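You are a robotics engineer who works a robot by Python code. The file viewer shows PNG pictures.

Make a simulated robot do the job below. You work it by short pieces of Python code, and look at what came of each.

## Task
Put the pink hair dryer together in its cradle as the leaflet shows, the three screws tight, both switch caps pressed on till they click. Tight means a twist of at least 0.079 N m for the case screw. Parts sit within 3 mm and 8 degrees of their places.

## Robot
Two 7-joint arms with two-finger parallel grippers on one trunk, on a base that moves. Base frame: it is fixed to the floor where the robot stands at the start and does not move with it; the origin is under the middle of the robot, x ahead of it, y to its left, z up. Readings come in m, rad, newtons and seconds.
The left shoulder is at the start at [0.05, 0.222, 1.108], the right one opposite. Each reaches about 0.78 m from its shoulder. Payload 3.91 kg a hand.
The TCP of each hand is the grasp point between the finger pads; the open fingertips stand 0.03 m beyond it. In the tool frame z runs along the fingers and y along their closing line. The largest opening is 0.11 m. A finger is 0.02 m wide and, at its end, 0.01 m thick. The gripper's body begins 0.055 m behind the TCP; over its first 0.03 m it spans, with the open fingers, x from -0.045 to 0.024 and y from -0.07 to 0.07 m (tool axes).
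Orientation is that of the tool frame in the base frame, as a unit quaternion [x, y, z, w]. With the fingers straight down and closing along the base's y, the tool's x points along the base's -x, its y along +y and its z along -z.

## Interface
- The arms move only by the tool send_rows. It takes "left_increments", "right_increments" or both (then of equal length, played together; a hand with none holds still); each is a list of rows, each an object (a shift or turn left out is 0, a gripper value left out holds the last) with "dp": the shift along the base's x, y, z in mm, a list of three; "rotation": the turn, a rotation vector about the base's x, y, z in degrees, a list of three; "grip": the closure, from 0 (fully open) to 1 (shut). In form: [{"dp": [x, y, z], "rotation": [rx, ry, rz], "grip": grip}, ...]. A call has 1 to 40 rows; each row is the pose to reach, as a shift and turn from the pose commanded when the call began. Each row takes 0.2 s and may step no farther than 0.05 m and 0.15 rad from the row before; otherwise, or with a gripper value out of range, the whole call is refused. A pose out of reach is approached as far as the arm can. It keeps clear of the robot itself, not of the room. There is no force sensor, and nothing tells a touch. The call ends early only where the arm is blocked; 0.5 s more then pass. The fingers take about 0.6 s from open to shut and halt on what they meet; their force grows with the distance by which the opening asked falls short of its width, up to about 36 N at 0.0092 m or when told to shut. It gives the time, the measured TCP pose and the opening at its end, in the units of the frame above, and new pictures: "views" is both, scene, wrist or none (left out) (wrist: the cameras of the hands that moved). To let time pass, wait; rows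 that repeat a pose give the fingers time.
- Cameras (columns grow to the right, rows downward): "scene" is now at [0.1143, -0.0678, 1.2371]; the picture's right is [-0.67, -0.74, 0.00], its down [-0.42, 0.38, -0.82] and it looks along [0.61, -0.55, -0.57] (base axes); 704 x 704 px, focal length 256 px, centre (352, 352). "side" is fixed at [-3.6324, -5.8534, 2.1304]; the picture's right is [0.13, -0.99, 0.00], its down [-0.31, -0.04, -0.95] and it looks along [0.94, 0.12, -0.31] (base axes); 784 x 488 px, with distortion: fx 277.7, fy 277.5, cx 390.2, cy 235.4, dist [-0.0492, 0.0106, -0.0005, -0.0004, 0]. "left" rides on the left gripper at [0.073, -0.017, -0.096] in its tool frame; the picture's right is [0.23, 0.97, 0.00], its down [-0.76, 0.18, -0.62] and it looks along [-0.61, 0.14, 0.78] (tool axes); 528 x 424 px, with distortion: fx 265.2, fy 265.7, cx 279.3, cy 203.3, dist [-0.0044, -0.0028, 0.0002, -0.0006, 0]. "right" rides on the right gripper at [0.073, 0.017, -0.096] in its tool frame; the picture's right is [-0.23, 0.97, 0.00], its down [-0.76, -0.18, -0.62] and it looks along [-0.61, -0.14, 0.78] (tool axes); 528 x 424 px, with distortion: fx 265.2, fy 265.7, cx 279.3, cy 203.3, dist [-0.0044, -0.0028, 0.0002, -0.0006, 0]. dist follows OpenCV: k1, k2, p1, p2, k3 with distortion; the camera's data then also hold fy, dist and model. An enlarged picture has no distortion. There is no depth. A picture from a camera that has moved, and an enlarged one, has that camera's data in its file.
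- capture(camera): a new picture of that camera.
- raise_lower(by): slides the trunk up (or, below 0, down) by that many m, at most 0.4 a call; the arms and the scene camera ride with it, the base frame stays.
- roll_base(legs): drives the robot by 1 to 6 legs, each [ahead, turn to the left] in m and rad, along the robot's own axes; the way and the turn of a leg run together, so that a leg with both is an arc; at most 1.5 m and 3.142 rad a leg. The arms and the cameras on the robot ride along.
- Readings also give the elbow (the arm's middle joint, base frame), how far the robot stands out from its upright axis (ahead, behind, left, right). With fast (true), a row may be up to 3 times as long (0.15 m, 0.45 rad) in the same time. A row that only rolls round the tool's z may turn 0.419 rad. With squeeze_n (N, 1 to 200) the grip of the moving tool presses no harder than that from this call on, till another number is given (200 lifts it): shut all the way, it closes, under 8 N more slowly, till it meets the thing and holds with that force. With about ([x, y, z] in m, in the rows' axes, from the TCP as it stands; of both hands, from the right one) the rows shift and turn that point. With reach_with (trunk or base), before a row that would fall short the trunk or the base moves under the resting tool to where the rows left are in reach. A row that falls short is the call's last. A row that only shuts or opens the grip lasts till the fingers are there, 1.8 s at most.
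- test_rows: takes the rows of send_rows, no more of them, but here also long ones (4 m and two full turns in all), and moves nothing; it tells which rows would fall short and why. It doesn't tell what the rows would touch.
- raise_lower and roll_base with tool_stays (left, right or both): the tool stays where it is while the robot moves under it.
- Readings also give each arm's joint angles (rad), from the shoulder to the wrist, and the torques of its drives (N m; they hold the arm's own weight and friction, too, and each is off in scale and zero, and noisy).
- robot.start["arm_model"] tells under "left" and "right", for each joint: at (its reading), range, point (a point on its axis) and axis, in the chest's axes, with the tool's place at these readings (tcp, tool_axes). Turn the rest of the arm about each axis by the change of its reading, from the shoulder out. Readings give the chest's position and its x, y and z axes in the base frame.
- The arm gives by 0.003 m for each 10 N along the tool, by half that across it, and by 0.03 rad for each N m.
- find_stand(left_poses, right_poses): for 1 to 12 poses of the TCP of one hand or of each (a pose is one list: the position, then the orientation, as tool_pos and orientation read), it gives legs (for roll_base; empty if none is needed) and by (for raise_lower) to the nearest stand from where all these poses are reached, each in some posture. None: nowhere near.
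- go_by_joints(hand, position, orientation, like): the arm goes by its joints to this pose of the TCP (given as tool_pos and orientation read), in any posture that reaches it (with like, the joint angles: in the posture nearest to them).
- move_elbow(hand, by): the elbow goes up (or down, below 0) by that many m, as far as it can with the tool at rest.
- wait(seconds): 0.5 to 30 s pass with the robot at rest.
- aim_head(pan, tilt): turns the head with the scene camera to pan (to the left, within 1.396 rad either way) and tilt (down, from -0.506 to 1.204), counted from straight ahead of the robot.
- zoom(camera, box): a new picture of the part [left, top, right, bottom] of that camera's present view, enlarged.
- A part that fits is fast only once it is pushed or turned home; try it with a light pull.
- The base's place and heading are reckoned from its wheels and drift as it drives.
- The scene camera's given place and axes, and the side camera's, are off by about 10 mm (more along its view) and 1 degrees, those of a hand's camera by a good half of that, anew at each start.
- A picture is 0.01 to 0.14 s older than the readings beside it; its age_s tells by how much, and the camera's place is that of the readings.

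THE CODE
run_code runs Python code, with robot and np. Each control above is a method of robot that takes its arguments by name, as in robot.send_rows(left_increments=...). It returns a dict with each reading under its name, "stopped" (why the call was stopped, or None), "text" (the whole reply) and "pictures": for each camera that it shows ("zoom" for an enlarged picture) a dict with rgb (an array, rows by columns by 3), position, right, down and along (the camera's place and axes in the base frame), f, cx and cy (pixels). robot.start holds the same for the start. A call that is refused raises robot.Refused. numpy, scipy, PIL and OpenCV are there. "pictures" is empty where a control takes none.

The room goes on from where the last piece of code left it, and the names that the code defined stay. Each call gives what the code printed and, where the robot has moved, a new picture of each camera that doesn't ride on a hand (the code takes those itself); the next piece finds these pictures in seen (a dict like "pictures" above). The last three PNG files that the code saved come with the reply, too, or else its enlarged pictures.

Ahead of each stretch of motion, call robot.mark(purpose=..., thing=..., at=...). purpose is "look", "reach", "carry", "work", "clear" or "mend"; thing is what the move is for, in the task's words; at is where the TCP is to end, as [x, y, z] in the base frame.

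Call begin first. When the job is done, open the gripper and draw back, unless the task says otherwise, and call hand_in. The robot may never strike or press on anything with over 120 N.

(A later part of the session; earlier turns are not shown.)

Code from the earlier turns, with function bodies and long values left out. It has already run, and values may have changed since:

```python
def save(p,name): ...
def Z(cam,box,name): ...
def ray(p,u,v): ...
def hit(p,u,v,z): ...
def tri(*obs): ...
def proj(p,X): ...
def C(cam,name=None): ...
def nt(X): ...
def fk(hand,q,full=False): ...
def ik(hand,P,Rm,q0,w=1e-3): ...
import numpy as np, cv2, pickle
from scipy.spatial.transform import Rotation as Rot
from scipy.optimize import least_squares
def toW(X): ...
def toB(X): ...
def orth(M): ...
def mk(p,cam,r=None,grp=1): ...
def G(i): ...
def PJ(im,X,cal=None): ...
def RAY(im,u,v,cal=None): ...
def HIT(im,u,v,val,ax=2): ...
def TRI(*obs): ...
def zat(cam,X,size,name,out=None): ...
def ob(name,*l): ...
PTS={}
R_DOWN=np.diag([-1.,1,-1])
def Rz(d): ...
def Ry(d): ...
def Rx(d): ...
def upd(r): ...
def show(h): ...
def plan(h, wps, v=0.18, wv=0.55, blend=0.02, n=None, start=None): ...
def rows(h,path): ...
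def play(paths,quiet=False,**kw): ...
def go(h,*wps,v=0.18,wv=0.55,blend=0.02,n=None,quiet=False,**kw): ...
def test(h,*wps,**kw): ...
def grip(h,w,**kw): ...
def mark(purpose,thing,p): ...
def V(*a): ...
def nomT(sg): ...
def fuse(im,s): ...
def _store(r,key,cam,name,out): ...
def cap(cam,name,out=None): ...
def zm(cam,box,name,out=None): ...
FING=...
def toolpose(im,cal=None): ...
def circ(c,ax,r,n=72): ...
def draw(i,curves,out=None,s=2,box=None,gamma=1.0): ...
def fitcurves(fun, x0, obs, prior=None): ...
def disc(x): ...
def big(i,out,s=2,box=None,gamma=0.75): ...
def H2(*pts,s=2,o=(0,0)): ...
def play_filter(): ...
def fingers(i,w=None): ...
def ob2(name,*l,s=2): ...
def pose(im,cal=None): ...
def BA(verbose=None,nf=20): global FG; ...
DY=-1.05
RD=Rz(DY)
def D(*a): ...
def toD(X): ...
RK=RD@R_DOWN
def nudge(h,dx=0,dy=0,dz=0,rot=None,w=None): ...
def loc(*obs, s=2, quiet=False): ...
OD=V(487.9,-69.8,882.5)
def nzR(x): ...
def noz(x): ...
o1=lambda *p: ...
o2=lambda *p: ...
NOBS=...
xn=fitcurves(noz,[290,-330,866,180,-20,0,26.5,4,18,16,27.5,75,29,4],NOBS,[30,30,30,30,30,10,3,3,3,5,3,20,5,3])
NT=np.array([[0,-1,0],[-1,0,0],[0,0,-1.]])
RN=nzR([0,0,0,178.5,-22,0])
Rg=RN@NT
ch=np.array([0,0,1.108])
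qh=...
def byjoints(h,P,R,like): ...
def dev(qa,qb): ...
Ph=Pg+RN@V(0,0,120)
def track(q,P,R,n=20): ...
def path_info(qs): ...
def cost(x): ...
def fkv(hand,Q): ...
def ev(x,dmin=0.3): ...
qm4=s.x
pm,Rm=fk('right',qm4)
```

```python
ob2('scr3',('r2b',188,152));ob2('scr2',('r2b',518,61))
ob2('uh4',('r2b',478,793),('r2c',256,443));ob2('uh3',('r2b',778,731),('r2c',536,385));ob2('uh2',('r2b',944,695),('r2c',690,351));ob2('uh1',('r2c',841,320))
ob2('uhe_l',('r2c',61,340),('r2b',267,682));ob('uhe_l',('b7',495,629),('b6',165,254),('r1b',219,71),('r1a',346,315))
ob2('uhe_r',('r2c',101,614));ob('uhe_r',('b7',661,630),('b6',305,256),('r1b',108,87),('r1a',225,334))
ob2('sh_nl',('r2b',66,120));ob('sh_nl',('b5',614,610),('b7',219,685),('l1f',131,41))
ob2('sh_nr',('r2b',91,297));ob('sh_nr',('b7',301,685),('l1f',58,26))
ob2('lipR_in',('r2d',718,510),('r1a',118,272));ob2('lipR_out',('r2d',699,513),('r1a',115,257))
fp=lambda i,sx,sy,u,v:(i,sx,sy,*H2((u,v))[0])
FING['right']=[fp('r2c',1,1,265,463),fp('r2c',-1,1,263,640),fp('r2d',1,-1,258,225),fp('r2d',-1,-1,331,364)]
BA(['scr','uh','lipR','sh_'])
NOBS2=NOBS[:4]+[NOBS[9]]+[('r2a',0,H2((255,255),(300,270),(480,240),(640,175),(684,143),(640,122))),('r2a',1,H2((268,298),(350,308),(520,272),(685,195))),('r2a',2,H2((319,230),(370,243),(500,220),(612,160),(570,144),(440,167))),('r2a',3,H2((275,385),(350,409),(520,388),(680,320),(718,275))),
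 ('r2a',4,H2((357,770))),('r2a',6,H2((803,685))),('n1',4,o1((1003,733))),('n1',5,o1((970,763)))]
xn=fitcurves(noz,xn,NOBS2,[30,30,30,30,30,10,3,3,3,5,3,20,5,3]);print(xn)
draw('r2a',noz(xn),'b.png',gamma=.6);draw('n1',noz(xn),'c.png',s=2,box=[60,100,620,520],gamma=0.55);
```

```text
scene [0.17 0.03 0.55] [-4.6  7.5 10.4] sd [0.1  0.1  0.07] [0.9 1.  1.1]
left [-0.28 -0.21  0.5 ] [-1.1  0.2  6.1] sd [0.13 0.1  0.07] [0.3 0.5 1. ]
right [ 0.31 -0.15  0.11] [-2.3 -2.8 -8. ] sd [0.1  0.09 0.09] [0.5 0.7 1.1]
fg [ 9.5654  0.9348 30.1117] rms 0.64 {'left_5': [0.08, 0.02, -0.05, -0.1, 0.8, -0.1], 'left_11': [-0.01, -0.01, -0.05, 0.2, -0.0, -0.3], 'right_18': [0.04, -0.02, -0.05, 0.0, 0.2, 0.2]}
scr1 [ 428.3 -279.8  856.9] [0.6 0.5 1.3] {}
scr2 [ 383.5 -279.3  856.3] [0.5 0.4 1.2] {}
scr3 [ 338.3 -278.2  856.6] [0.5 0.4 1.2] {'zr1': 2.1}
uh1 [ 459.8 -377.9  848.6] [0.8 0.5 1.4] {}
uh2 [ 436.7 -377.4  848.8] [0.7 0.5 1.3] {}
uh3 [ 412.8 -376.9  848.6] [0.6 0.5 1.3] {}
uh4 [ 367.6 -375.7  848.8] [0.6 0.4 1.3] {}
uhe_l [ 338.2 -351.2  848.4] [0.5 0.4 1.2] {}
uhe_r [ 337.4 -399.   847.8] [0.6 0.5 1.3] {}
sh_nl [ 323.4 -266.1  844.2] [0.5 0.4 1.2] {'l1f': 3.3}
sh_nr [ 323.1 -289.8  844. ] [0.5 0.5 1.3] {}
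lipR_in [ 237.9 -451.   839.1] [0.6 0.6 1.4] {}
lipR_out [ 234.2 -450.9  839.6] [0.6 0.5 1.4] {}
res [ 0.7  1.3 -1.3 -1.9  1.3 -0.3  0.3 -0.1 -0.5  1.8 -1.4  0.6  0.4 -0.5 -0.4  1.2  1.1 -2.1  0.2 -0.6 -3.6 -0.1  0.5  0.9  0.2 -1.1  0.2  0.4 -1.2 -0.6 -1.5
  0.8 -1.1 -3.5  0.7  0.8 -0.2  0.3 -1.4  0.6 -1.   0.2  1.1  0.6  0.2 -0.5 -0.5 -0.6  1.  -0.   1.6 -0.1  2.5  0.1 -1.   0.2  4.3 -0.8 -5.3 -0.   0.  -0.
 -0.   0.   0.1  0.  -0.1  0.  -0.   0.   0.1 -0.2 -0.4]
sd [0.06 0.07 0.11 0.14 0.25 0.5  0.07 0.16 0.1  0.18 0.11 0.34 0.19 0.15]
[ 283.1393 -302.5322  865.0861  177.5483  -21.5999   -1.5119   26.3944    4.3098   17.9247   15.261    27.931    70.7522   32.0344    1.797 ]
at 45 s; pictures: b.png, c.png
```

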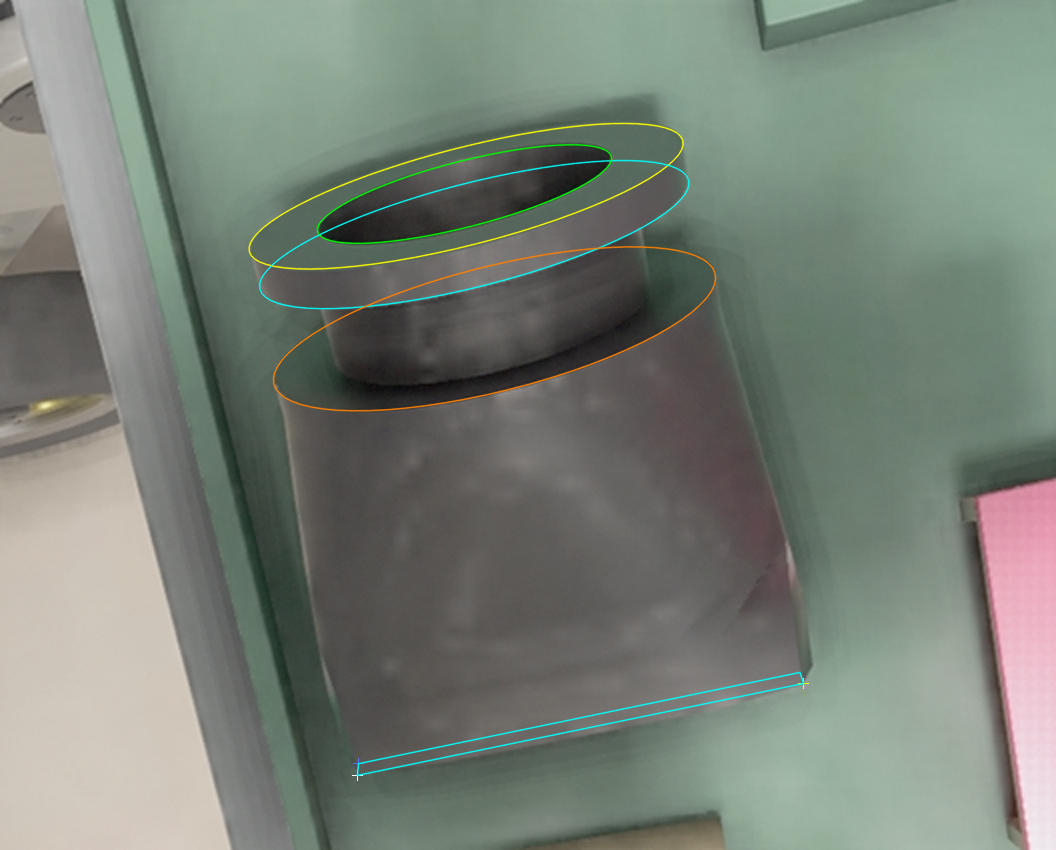

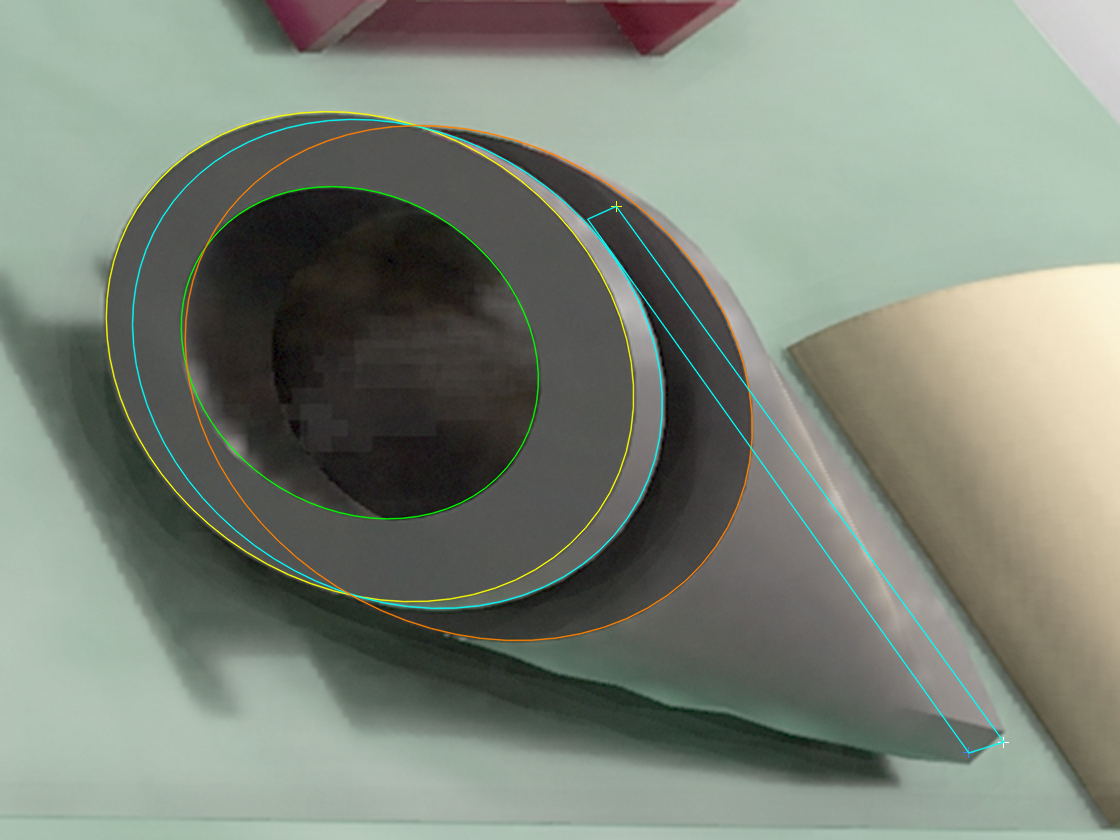

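```python
RN=nzR([0,0,0,177.5,-21.6,0]);Rg=RN@NT;Pg=V(*xn[:3])+RN@V(0,29.5,23)
mark('reach','black nozzle',Pg)
go('right',(Pg+RN@V(0,0,55),Rg,0.074),(Pg,Rg,0.074),v=0.12)
cap('right','R3');zm('right',[130,10,430,251],'r3a');draw('r3a',noz(xn)+fingers('r3a'),'a.png',gamma=.6);
zat('scene',Pg-V(0,0,20),0.1,'s3a','b.png');
```

```text
right t 46.6 p [ 281.9 -338.6  873.7] err [ 0.3 -0.2 -1.9] rerr [ 0.14 -0.2   0.2 ] w 74.0 q [ 1.61  1.75 -1.82  2.21 -1.35  1.23 -1.15] chest [   0.8    0.6 1106.5]
at 47 s; pictures: scene, side, a.png, b.png
```

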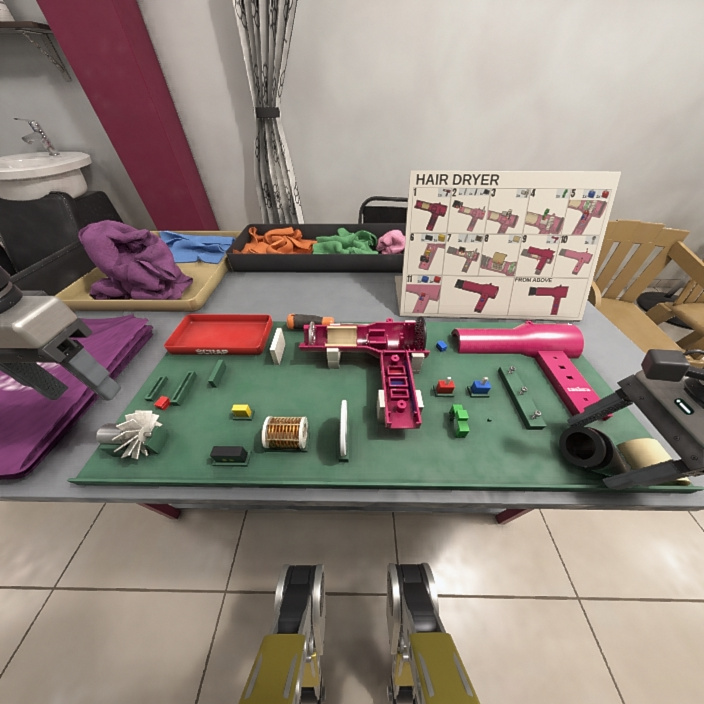

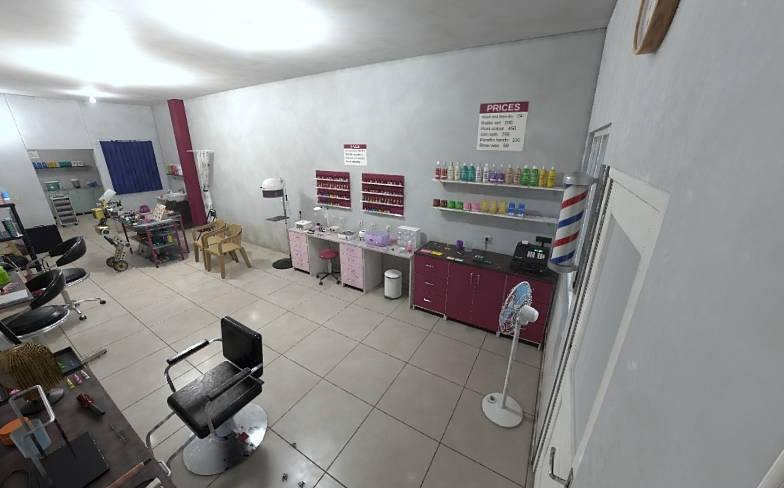

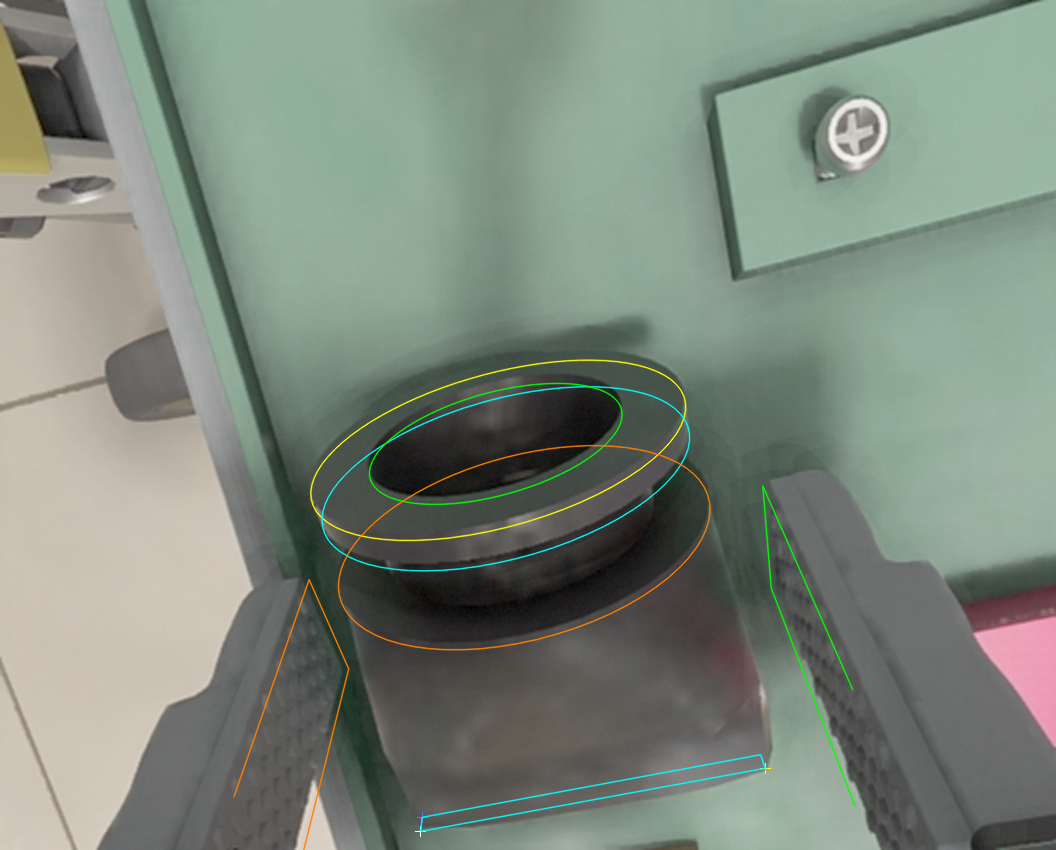

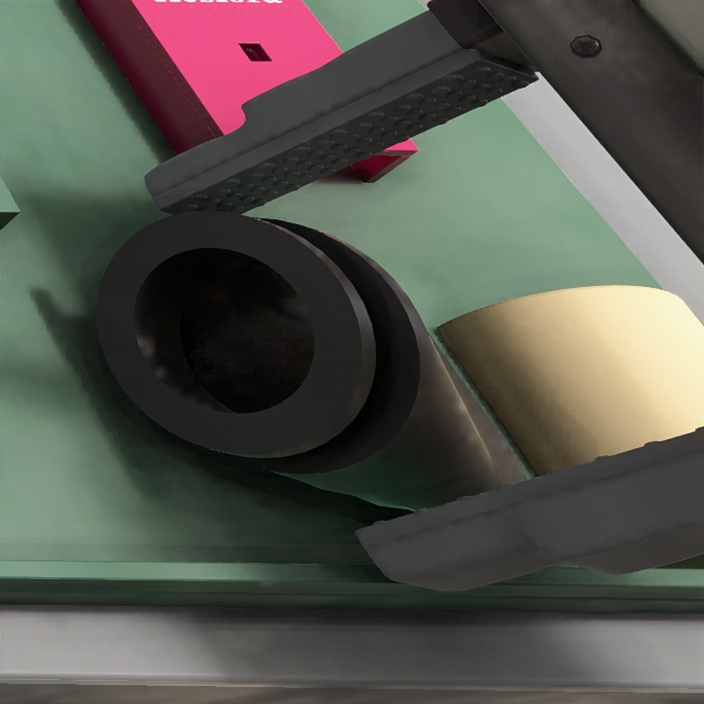

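```python
ob2('scr3',('r3a',860,129));ob2('sh_nl',('r3a',716,95));ob2('sh_nr',('r3a',741,271))
FING['right']+=[fp('r3a',1,1,770,480),fp('r3a',1,-1,303,578)]
grip('right',0.0,squeeze_n=20)
zm('right',[130,10,430,251],'r4a');draw('r4a',noz(xn)+fingers('r4a'),'a.png',gamma=.6);
Rp=RD@NT;Pp=D(0,154.85+29.5,23)
wps=[(Pg+V(0,0,70),Rg),(V(330,-260,1000),Rz(-125)@R_DOWN),(V(410,-90,1010),Rz(-190)@R_DOWN),(Pp+V(0,0,85),Rp),(Pp+V(0,0,42),Rp)]
r=test('right',*wps)
if 'every row' in r['text']:
    mark('carry','black nozzle',Pp)
    go('right',*wps,v=0.2,wv=0.62)
    cap('right','R5','b.png')
    zm('right',[130,10,430,251],'r5a');big('r5a','c.png',gamma=.6)
```

```text
right t 47.7 p [ 281.9 -338.5  873.6] err [ 0.3 -0.1 -2. ] rerr [ 0.14 -0.2   0.2 ] w 60.9 q [ 1.61  1.75 -1.82  2.21 -1.35  1.23 -1.15] chest [   0.9    0.5 1106.5]
every row is in reach
right t 54.4 p [489.4 114.9 947.4] err [-1.9  0.3 -0.1] rerr [-0.06 -0.09  0.07] w 60.9 q [ 1.76 -0.27 -1.82  0.81 -1.24  1.49  2.63] chest [   1.8    1.5 1107.6]
at 54 s; pictures: scene, side, a.png, b.png, c.png
```

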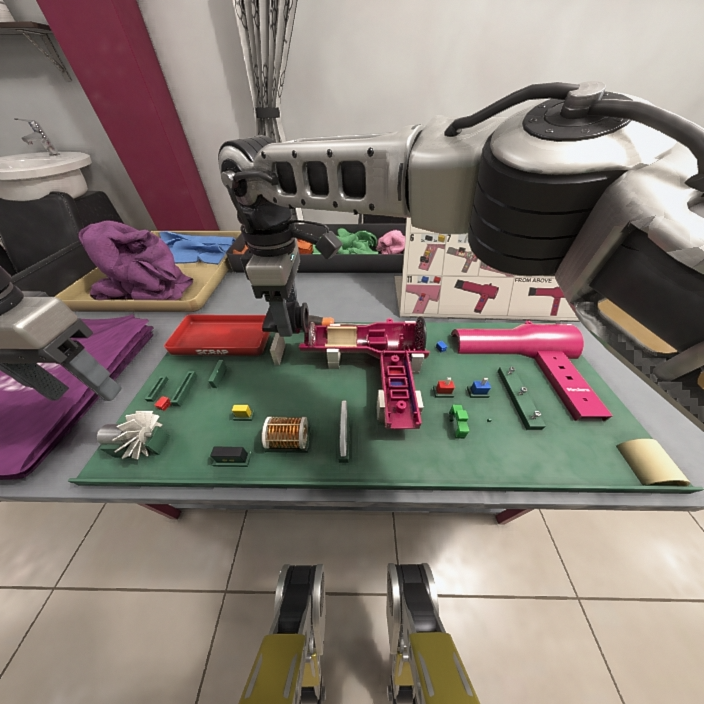

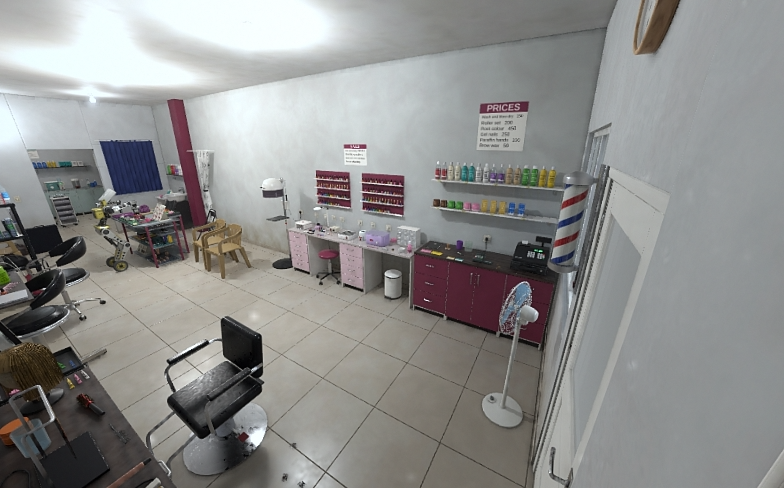

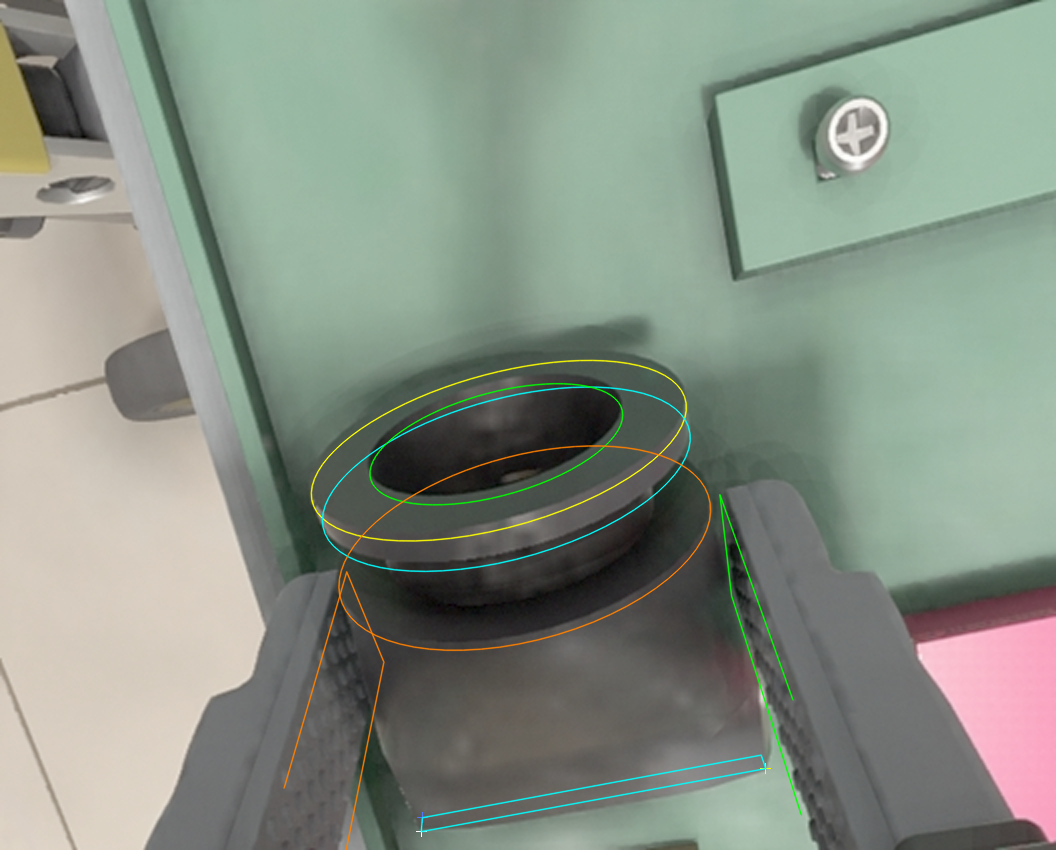

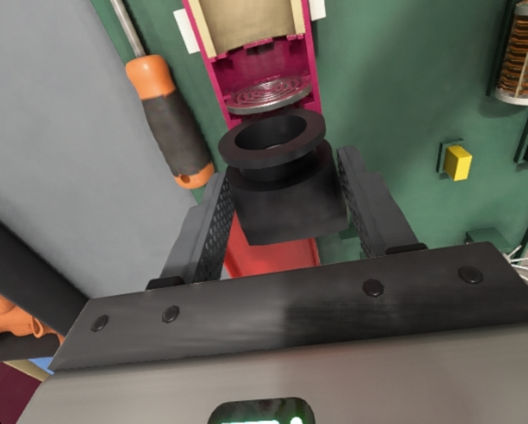

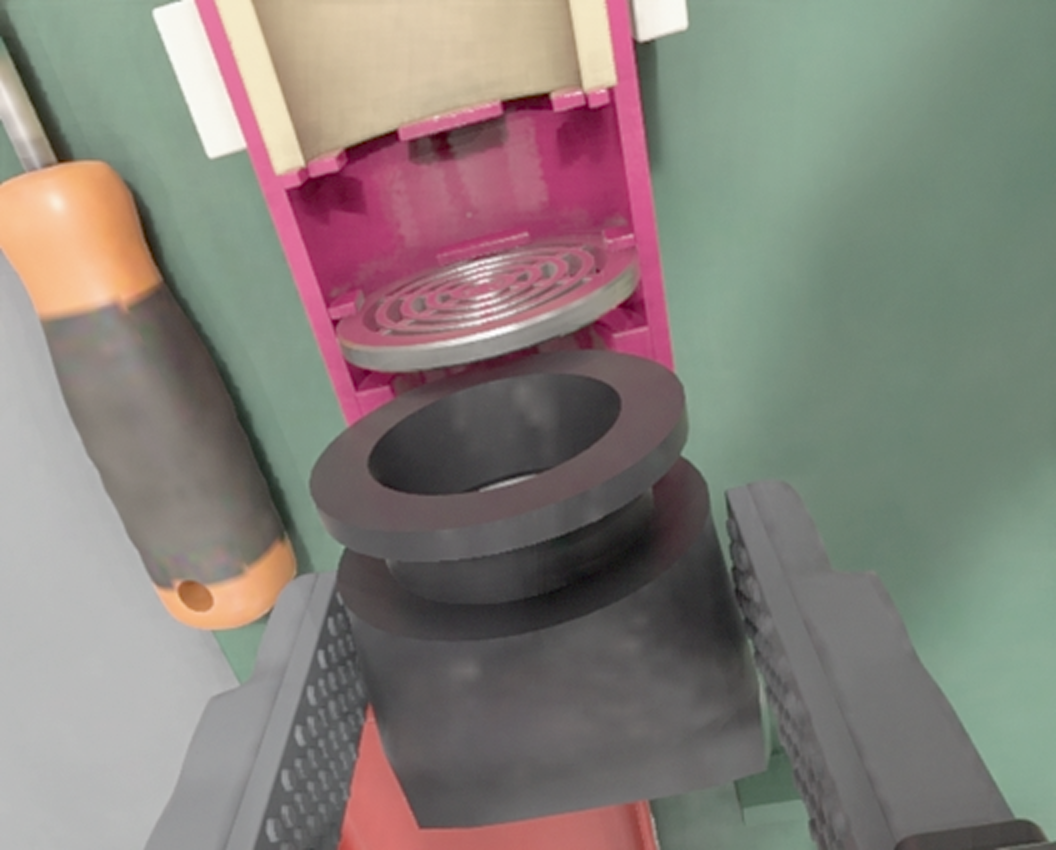

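```python
zm('right',[400,115,528,218],'r5b');big('r5b','a.png')
zm('right',[160,0,340,145],'r5c');big('r5c','b.png')
zat('scene',D(0,165,20),0.1,'s5');big('s5','c.png',s=2,box=[110,130,600,560],gamma=.6)
```

```text
at 54 s; pictures: a.png, b.png, c.png
```

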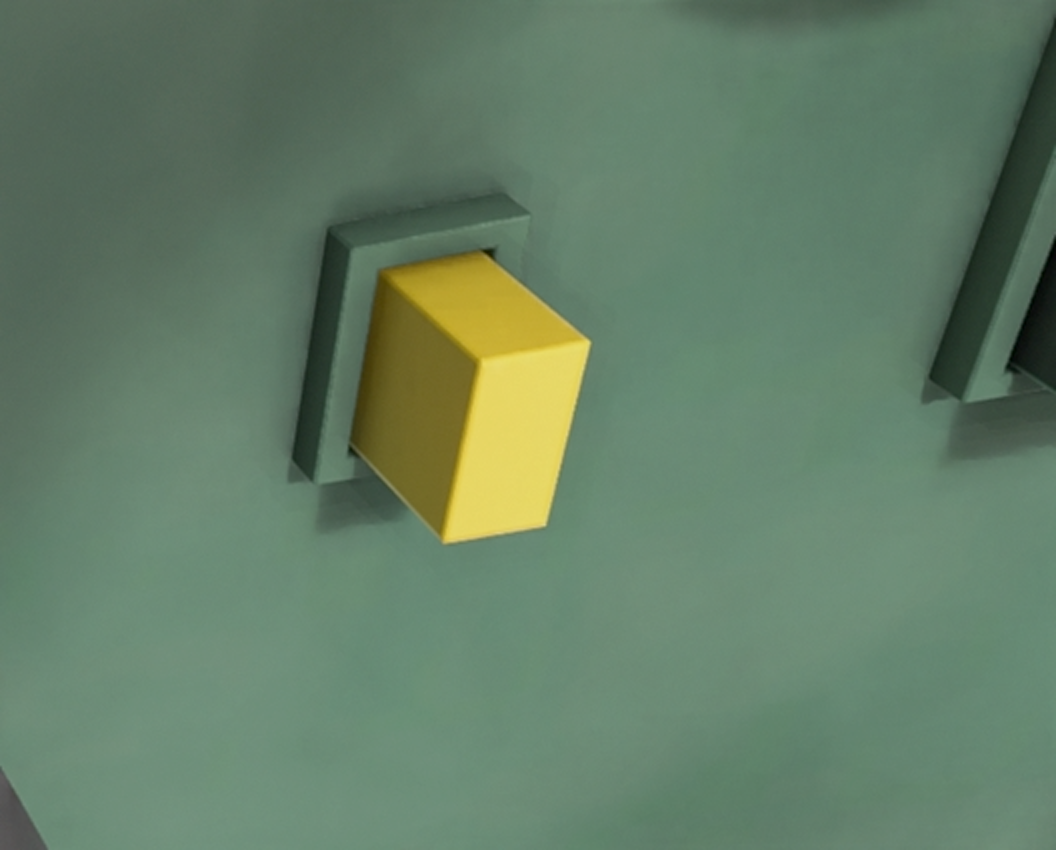

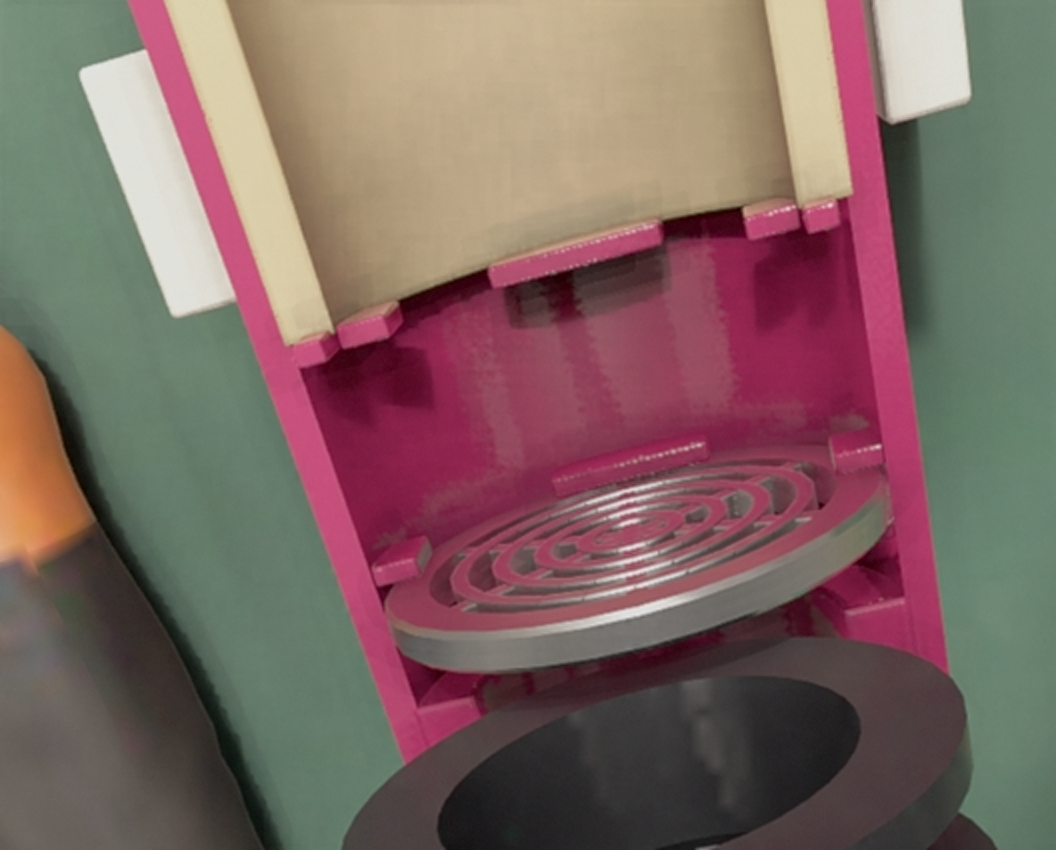

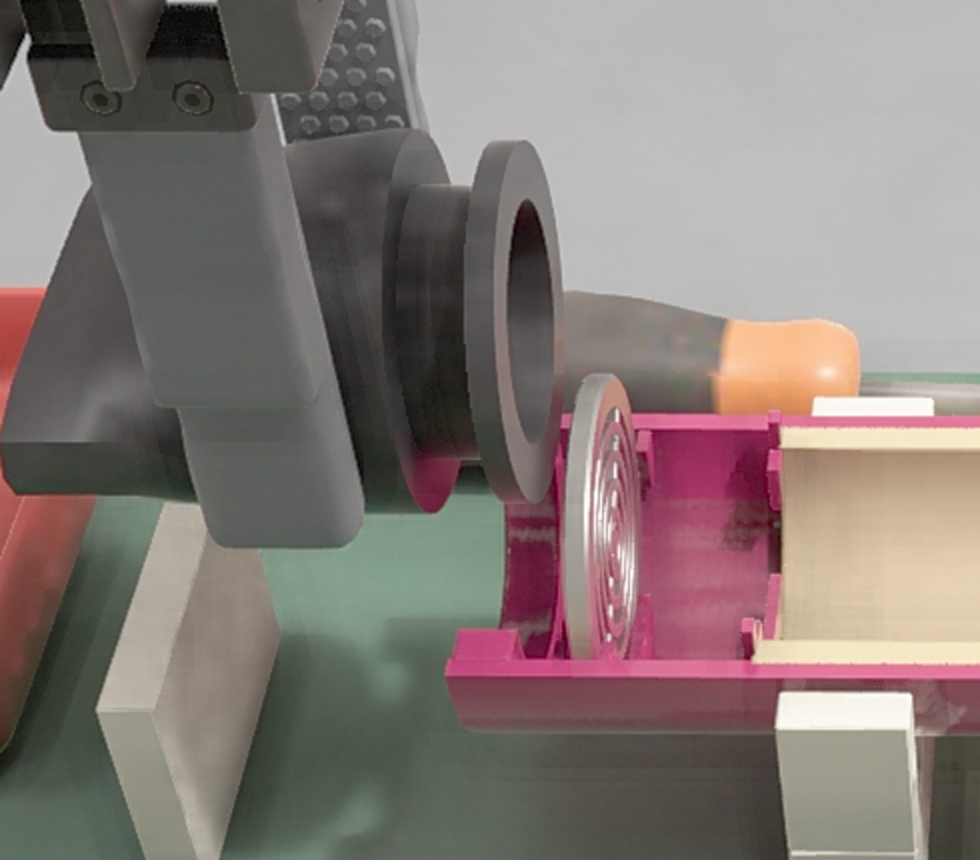

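```python
def obo(name,i,u,v,s=2,o=(0,0)): ob(name,(i,*H2((u,v),s=s,o=o)[0]))
ob2('y_fr',('r5b',480,360));ob2('y_nr',('r5b',591,341));ob2('y_nl',('r5b',546,527));ob2('y_fl',('r5b',443,544))
ob2('fpost_l',('r5c',173,318));ob2('fpost_r',('r5c',79,71));ob2('post_nl',('r5c',971,101))
for n,u,v in (('front_near',445,676),('sup_nl',96,710),('sup_nr',153,710),('post_nl',777,729),('post_nr',914,729),('fpost_l',814,398),('fpost_r',933,398),('lip_in',458,630)): obo(n,'s5',u,v,o=(110,130))
BA(['front','post','fpost','y_','lip_in'])
def frameD():
    global OD,RD,DY,RK
    ref={'boss1':(-56.2,0,0),'boss2':(-148.8,0,0),'ear':(47.7,0,0),'front_near':(-30,169.2,0),'front_far':(30,169.2,0),'rear_near':(-41,-61.8,0),'rear_far':(41,-61.8,0),'ms_fr':(18.8,12.2,0),'ms_fl':(18.8,41.9,0),'ms_nr':(-18.8,12.2,0),'ms_nl':(-18.8,41.9,0)}
    def f(x): return np.concatenate([(V(*x[:3])+Rz(x[3])@V(*v)-PTS[n])*1e3 for n,v in ref.items()])
    s=least_squares(f,np.r_[OD*1e3,DY]);OD=V(*s.x[:3]);DY=s.x[3];RD=Rz(DY);RK=RD@R_DOWN;print('D',s.x.round(2),np.abs(s.fun).max().round(2))
frameD()
o5=lambda *p:H2(*p,s=2,o=(110,130))
p,R=toolpose('r5a');print('tool',toD(p),np.degrees(Rot.from_matrix(R@Rp.T).as_rotvec()))
x0=np.r_[(p+R@V(29.5,0,23))*1e3,DY,0,0,xn[6:]]
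xh=fitcurves(noz,x0,[('r5a',0,H2((311,485),(345,428),(590,351),(684,400),(600,485),(420,532))),('r5a',1,H2((340,545),(440,561),(640,492))),('r5a',2,H2((369,465),(440,494),(560,463),(621,407),(560,374),(450,398))),('r5a',3,H2((338,580),(450,639),(620,605),(709,500))),
 ('s5',0,o5((522,140),(548,180),(563,320),(535,502),(494,300))),('s5',1,o5((465,300),(482,155),(480,460))),('s5',2,o5((527,198),(509,310),(555,320),(532,445))),('s5',3,o5((384,300),(415,128),(430,513),(397,160))),('r5a',4,H2((419,828))),('r5a',6,H2((764,772)))],[3,3,3,3,3,3]+[.05]*5+[1,.5,1]);print(xh,toD(V(*xh[:3])))
draw('s5',noz(xh)+[np.array([D(-27,160.1,0),D(-20.6,160.1,0)]),np.array([D(-27,153.6,0),D(-22,153.6,0)])],'c.png',s=2,box=[110,130,600,560],gamma=.6);
draw('r5a',noz(xh)+[np.array([D(-27,160.1,0),D(-20.6,160.1,0)]),np.array([D(27,160.1,0),D(20.6,160.1,0)])],'b.png',gamma=.6);
```

```text
scene [0.12 0.04 0.54] [-4.7  7.2 10.5] sd [0.09 0.09 0.06] [0.8 0.9 1. ]
left [-0.21 -0.21  0.51] [-1.   0.5  6. ] sd [0.13 0.09 0.06] [0.3 0.5 0.9]
right [ 0.38 -0.09  0.07] [-2.6 -2.3 -7.4] sd [0.09 0.08 0.08] [0.4 0.6 0.9]
fg [ 9.5517  0.9    29.9433] rms 0.64 {'right_19': [-0.02, 0.01, -0.0, -0.2, -0.4, -0.1], 'right_21': [0.0, -0.04, 0.03, 0.4, 0.1, 0.0], 'scene_21': [-0.0, 0.0, 0.0, -0.0, -0.1, -0.2]}
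front_near [460.7  99.6 882.3] [0.5 0.4 1.2] {}
front_far [520.4  98.7 883.3] [1.2 0.6 1.5] {}
y_fl [358.  193.5 857.1] [0.5 0.5 1. ] {}
y_fr [357.6 171.1 856.9] [0.4 0.5 1. ] {}
y_nr [347.6 171.1 857.2] [0.4 0.5 1. ] {}
y_nl [348.  193.4 857.2] [0.5 0.5 1.1] {}
post_nl [451.9  49.7 879.7] [0.4 0.4 1. ] {}
post_nr [452.6  29.8 878.4] [0.8 0.4 1.4] {}
fpost_l [528.3  48.2 880.1] [0.5 0.4 1.1] {}
fpost_r [527.9  28.4 880.1] [0.5 0.4 1.1] {}
lip_in [470.3  99.1 882.8] [0.6 0.4 1.2] {}
D [487.51 -69.88 882.41  -1.1 ] 0.93
tool [ -0.8331 184.8173  65.124 ] [-0.0572 -0.1046  0.0514]
res [-1.4  1.1  0.8 -0.6  0.3  0.1 -0.1 -0.6 -1.8 -0.9 -1.  -1.2 -0.2  0.9 -0.5 -1.  -1.8  1.6 -0.2  0.8 -0.6 -1.  -0.5  1.  -0.   0.6  0.5  0.8 -0.4  0.   0.1
 -0.4  1.4 -0.   0.9  0.4 -0.2  0.6 -0.3  0.1 -0.3  0.6 -0.  -0.  -0.1 -0.3 -0.2 -0.2  0.2  0.   0.5 -0.3  0.7]
sd [0.12 0.1  0.19 0.17 0.25 0.65 0.05 0.05 0.05 0.05 0.05 0.74 0.28 0.75]
[490.0099  84.3807 926.2152  -1.1579  -0.0553  -0.2566  26.3792   4.3012  17.9143  15.2711  27.9319  71.2141  31.873    2.4886] [ -0.4699 154.2756  43.8094]
at 54 s; pictures: c.png, b.png
```

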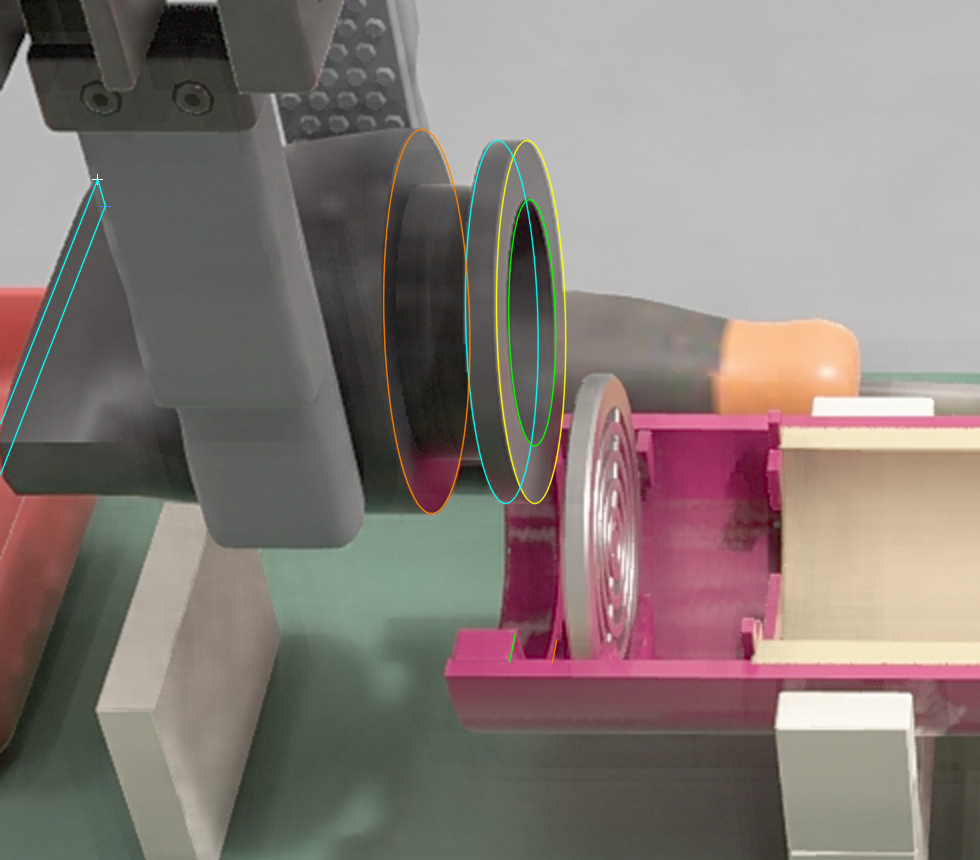

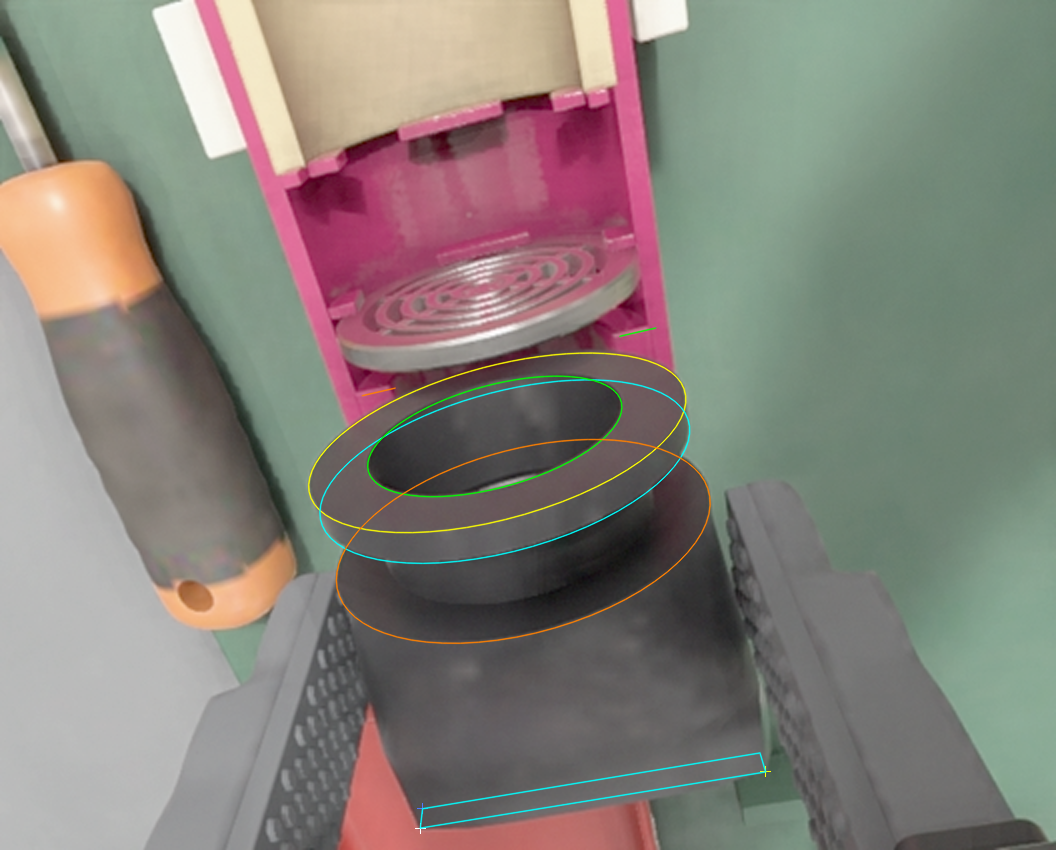

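```python
go('right',nudge('right',0.4,0.55,-23),v=0.06)
def shift(x,d):
    y=np.array(x,float).copy();y[:3]+=RD@np.array(d,float);return y
zat('scene',D(0,165,20),0.1,'s6');draw('s6',noz(shift(xh,(.4,.55,-23)))[:4]+[np.array([D(-27,160.1,0),D(-20.6,160.1,0)]),np.array([D(-27,169.2,0),D(-20.6,169.2,0)])],'c.png',s=3,box=[230,220,520,500],gamma=.6);
zm('right',[180,60,380,221],'r6a');big('r6a','b.png',gamma=.6)
```

```text
right t 55.6 p [490.6 113.9 925.5] err [-1.  -1.2  1. ] rerr [-0.06 -0.09  0.07] w 60.9 q [ 1.72 -0.27 -1.84  0.81 -1.26  1.45  2.63] chest [   1.7    1.6 1107.6]
at 56 s; pictures: scene, side, c.png, b.png
```

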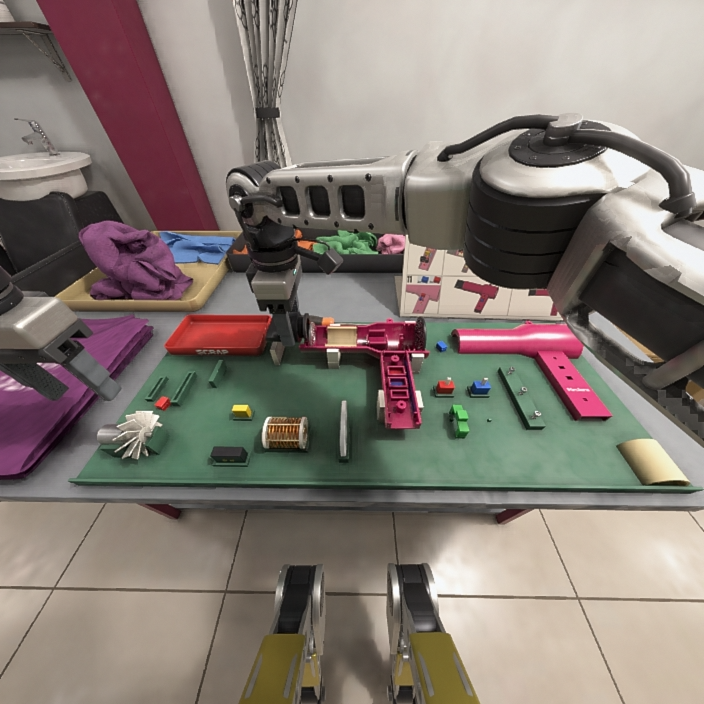

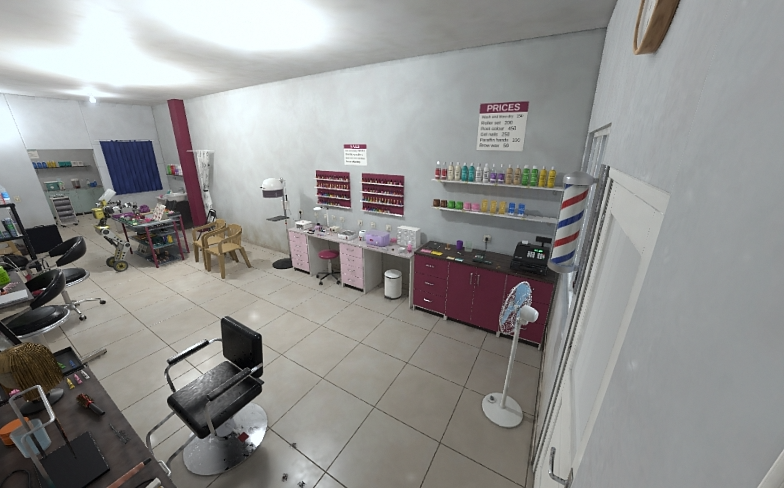

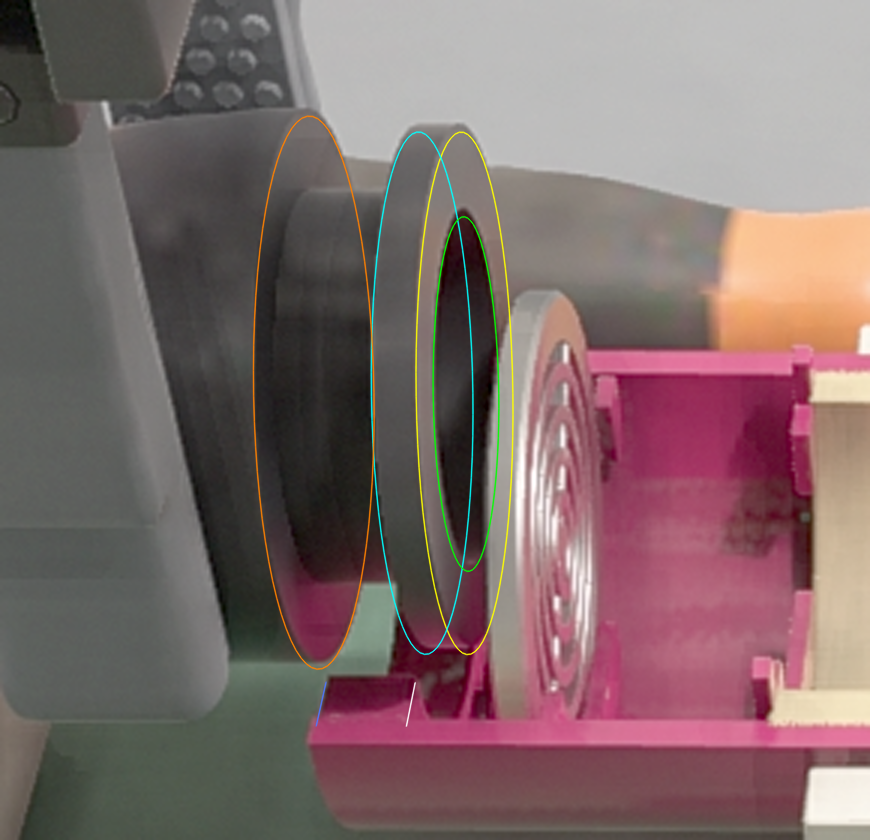

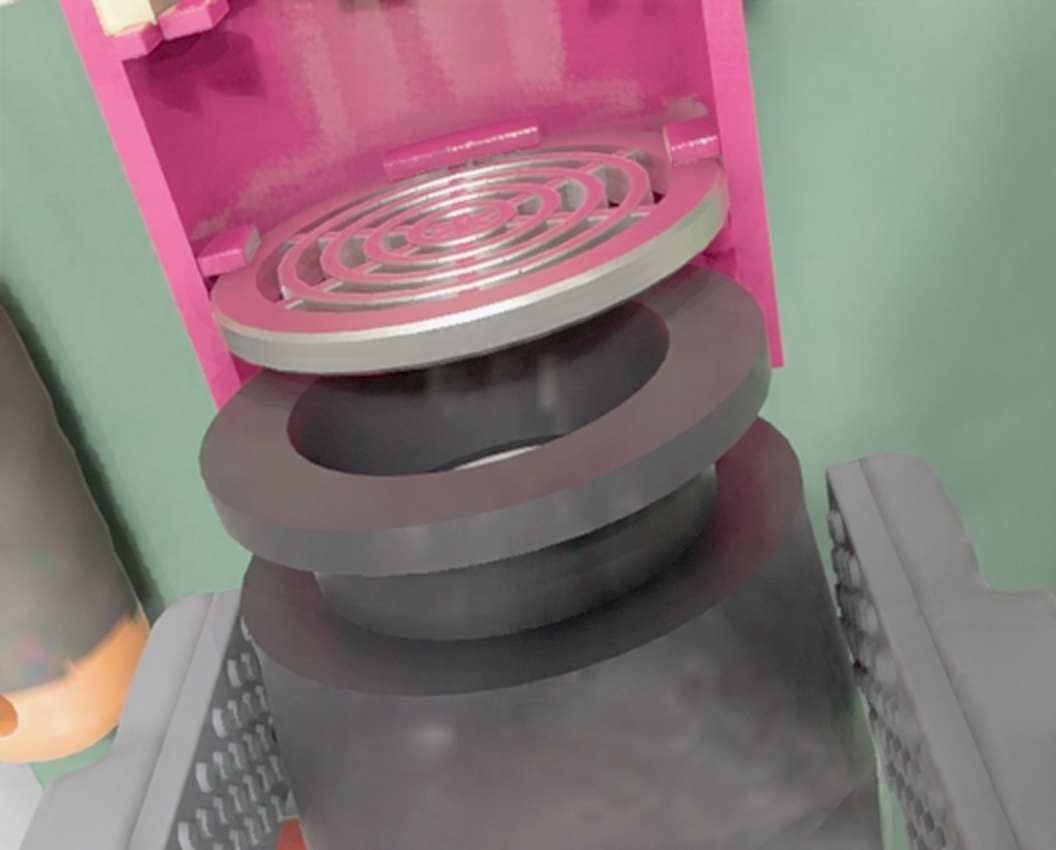

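```python
go('right',nudge('right',0,0,-21.6),v=0.03)
zat('scene',D(0,165,20),0.1,'s7');draw('s7',noz(shift(xh,(.4,.55,-43.8)))[:4]+[np.array([D(-27,160.1,0),D(-20.6,160.1,0)]),np.array([D(-27,169.2,0),D(-20.6,169.2,0)])],'c.png',s=3,box=[150,260,520,540],gamma=.6);
zm('right',[180,60,380,221],'r7a');big('r7a','b.png',gamma=.6)
```

```text
right t 57.1 p [491.3 115.5 904.4] err [-0.4  0.5  1.5] rerr [ 0.03 -0.16  0.07] w 60.9 q [ 1.68 -0.27 -1.86  0.81 -1.28  1.42  2.63] chest [   1.4    1.5 1107.7]
at 57 s; pictures: scene, side, c.png, b.png
```

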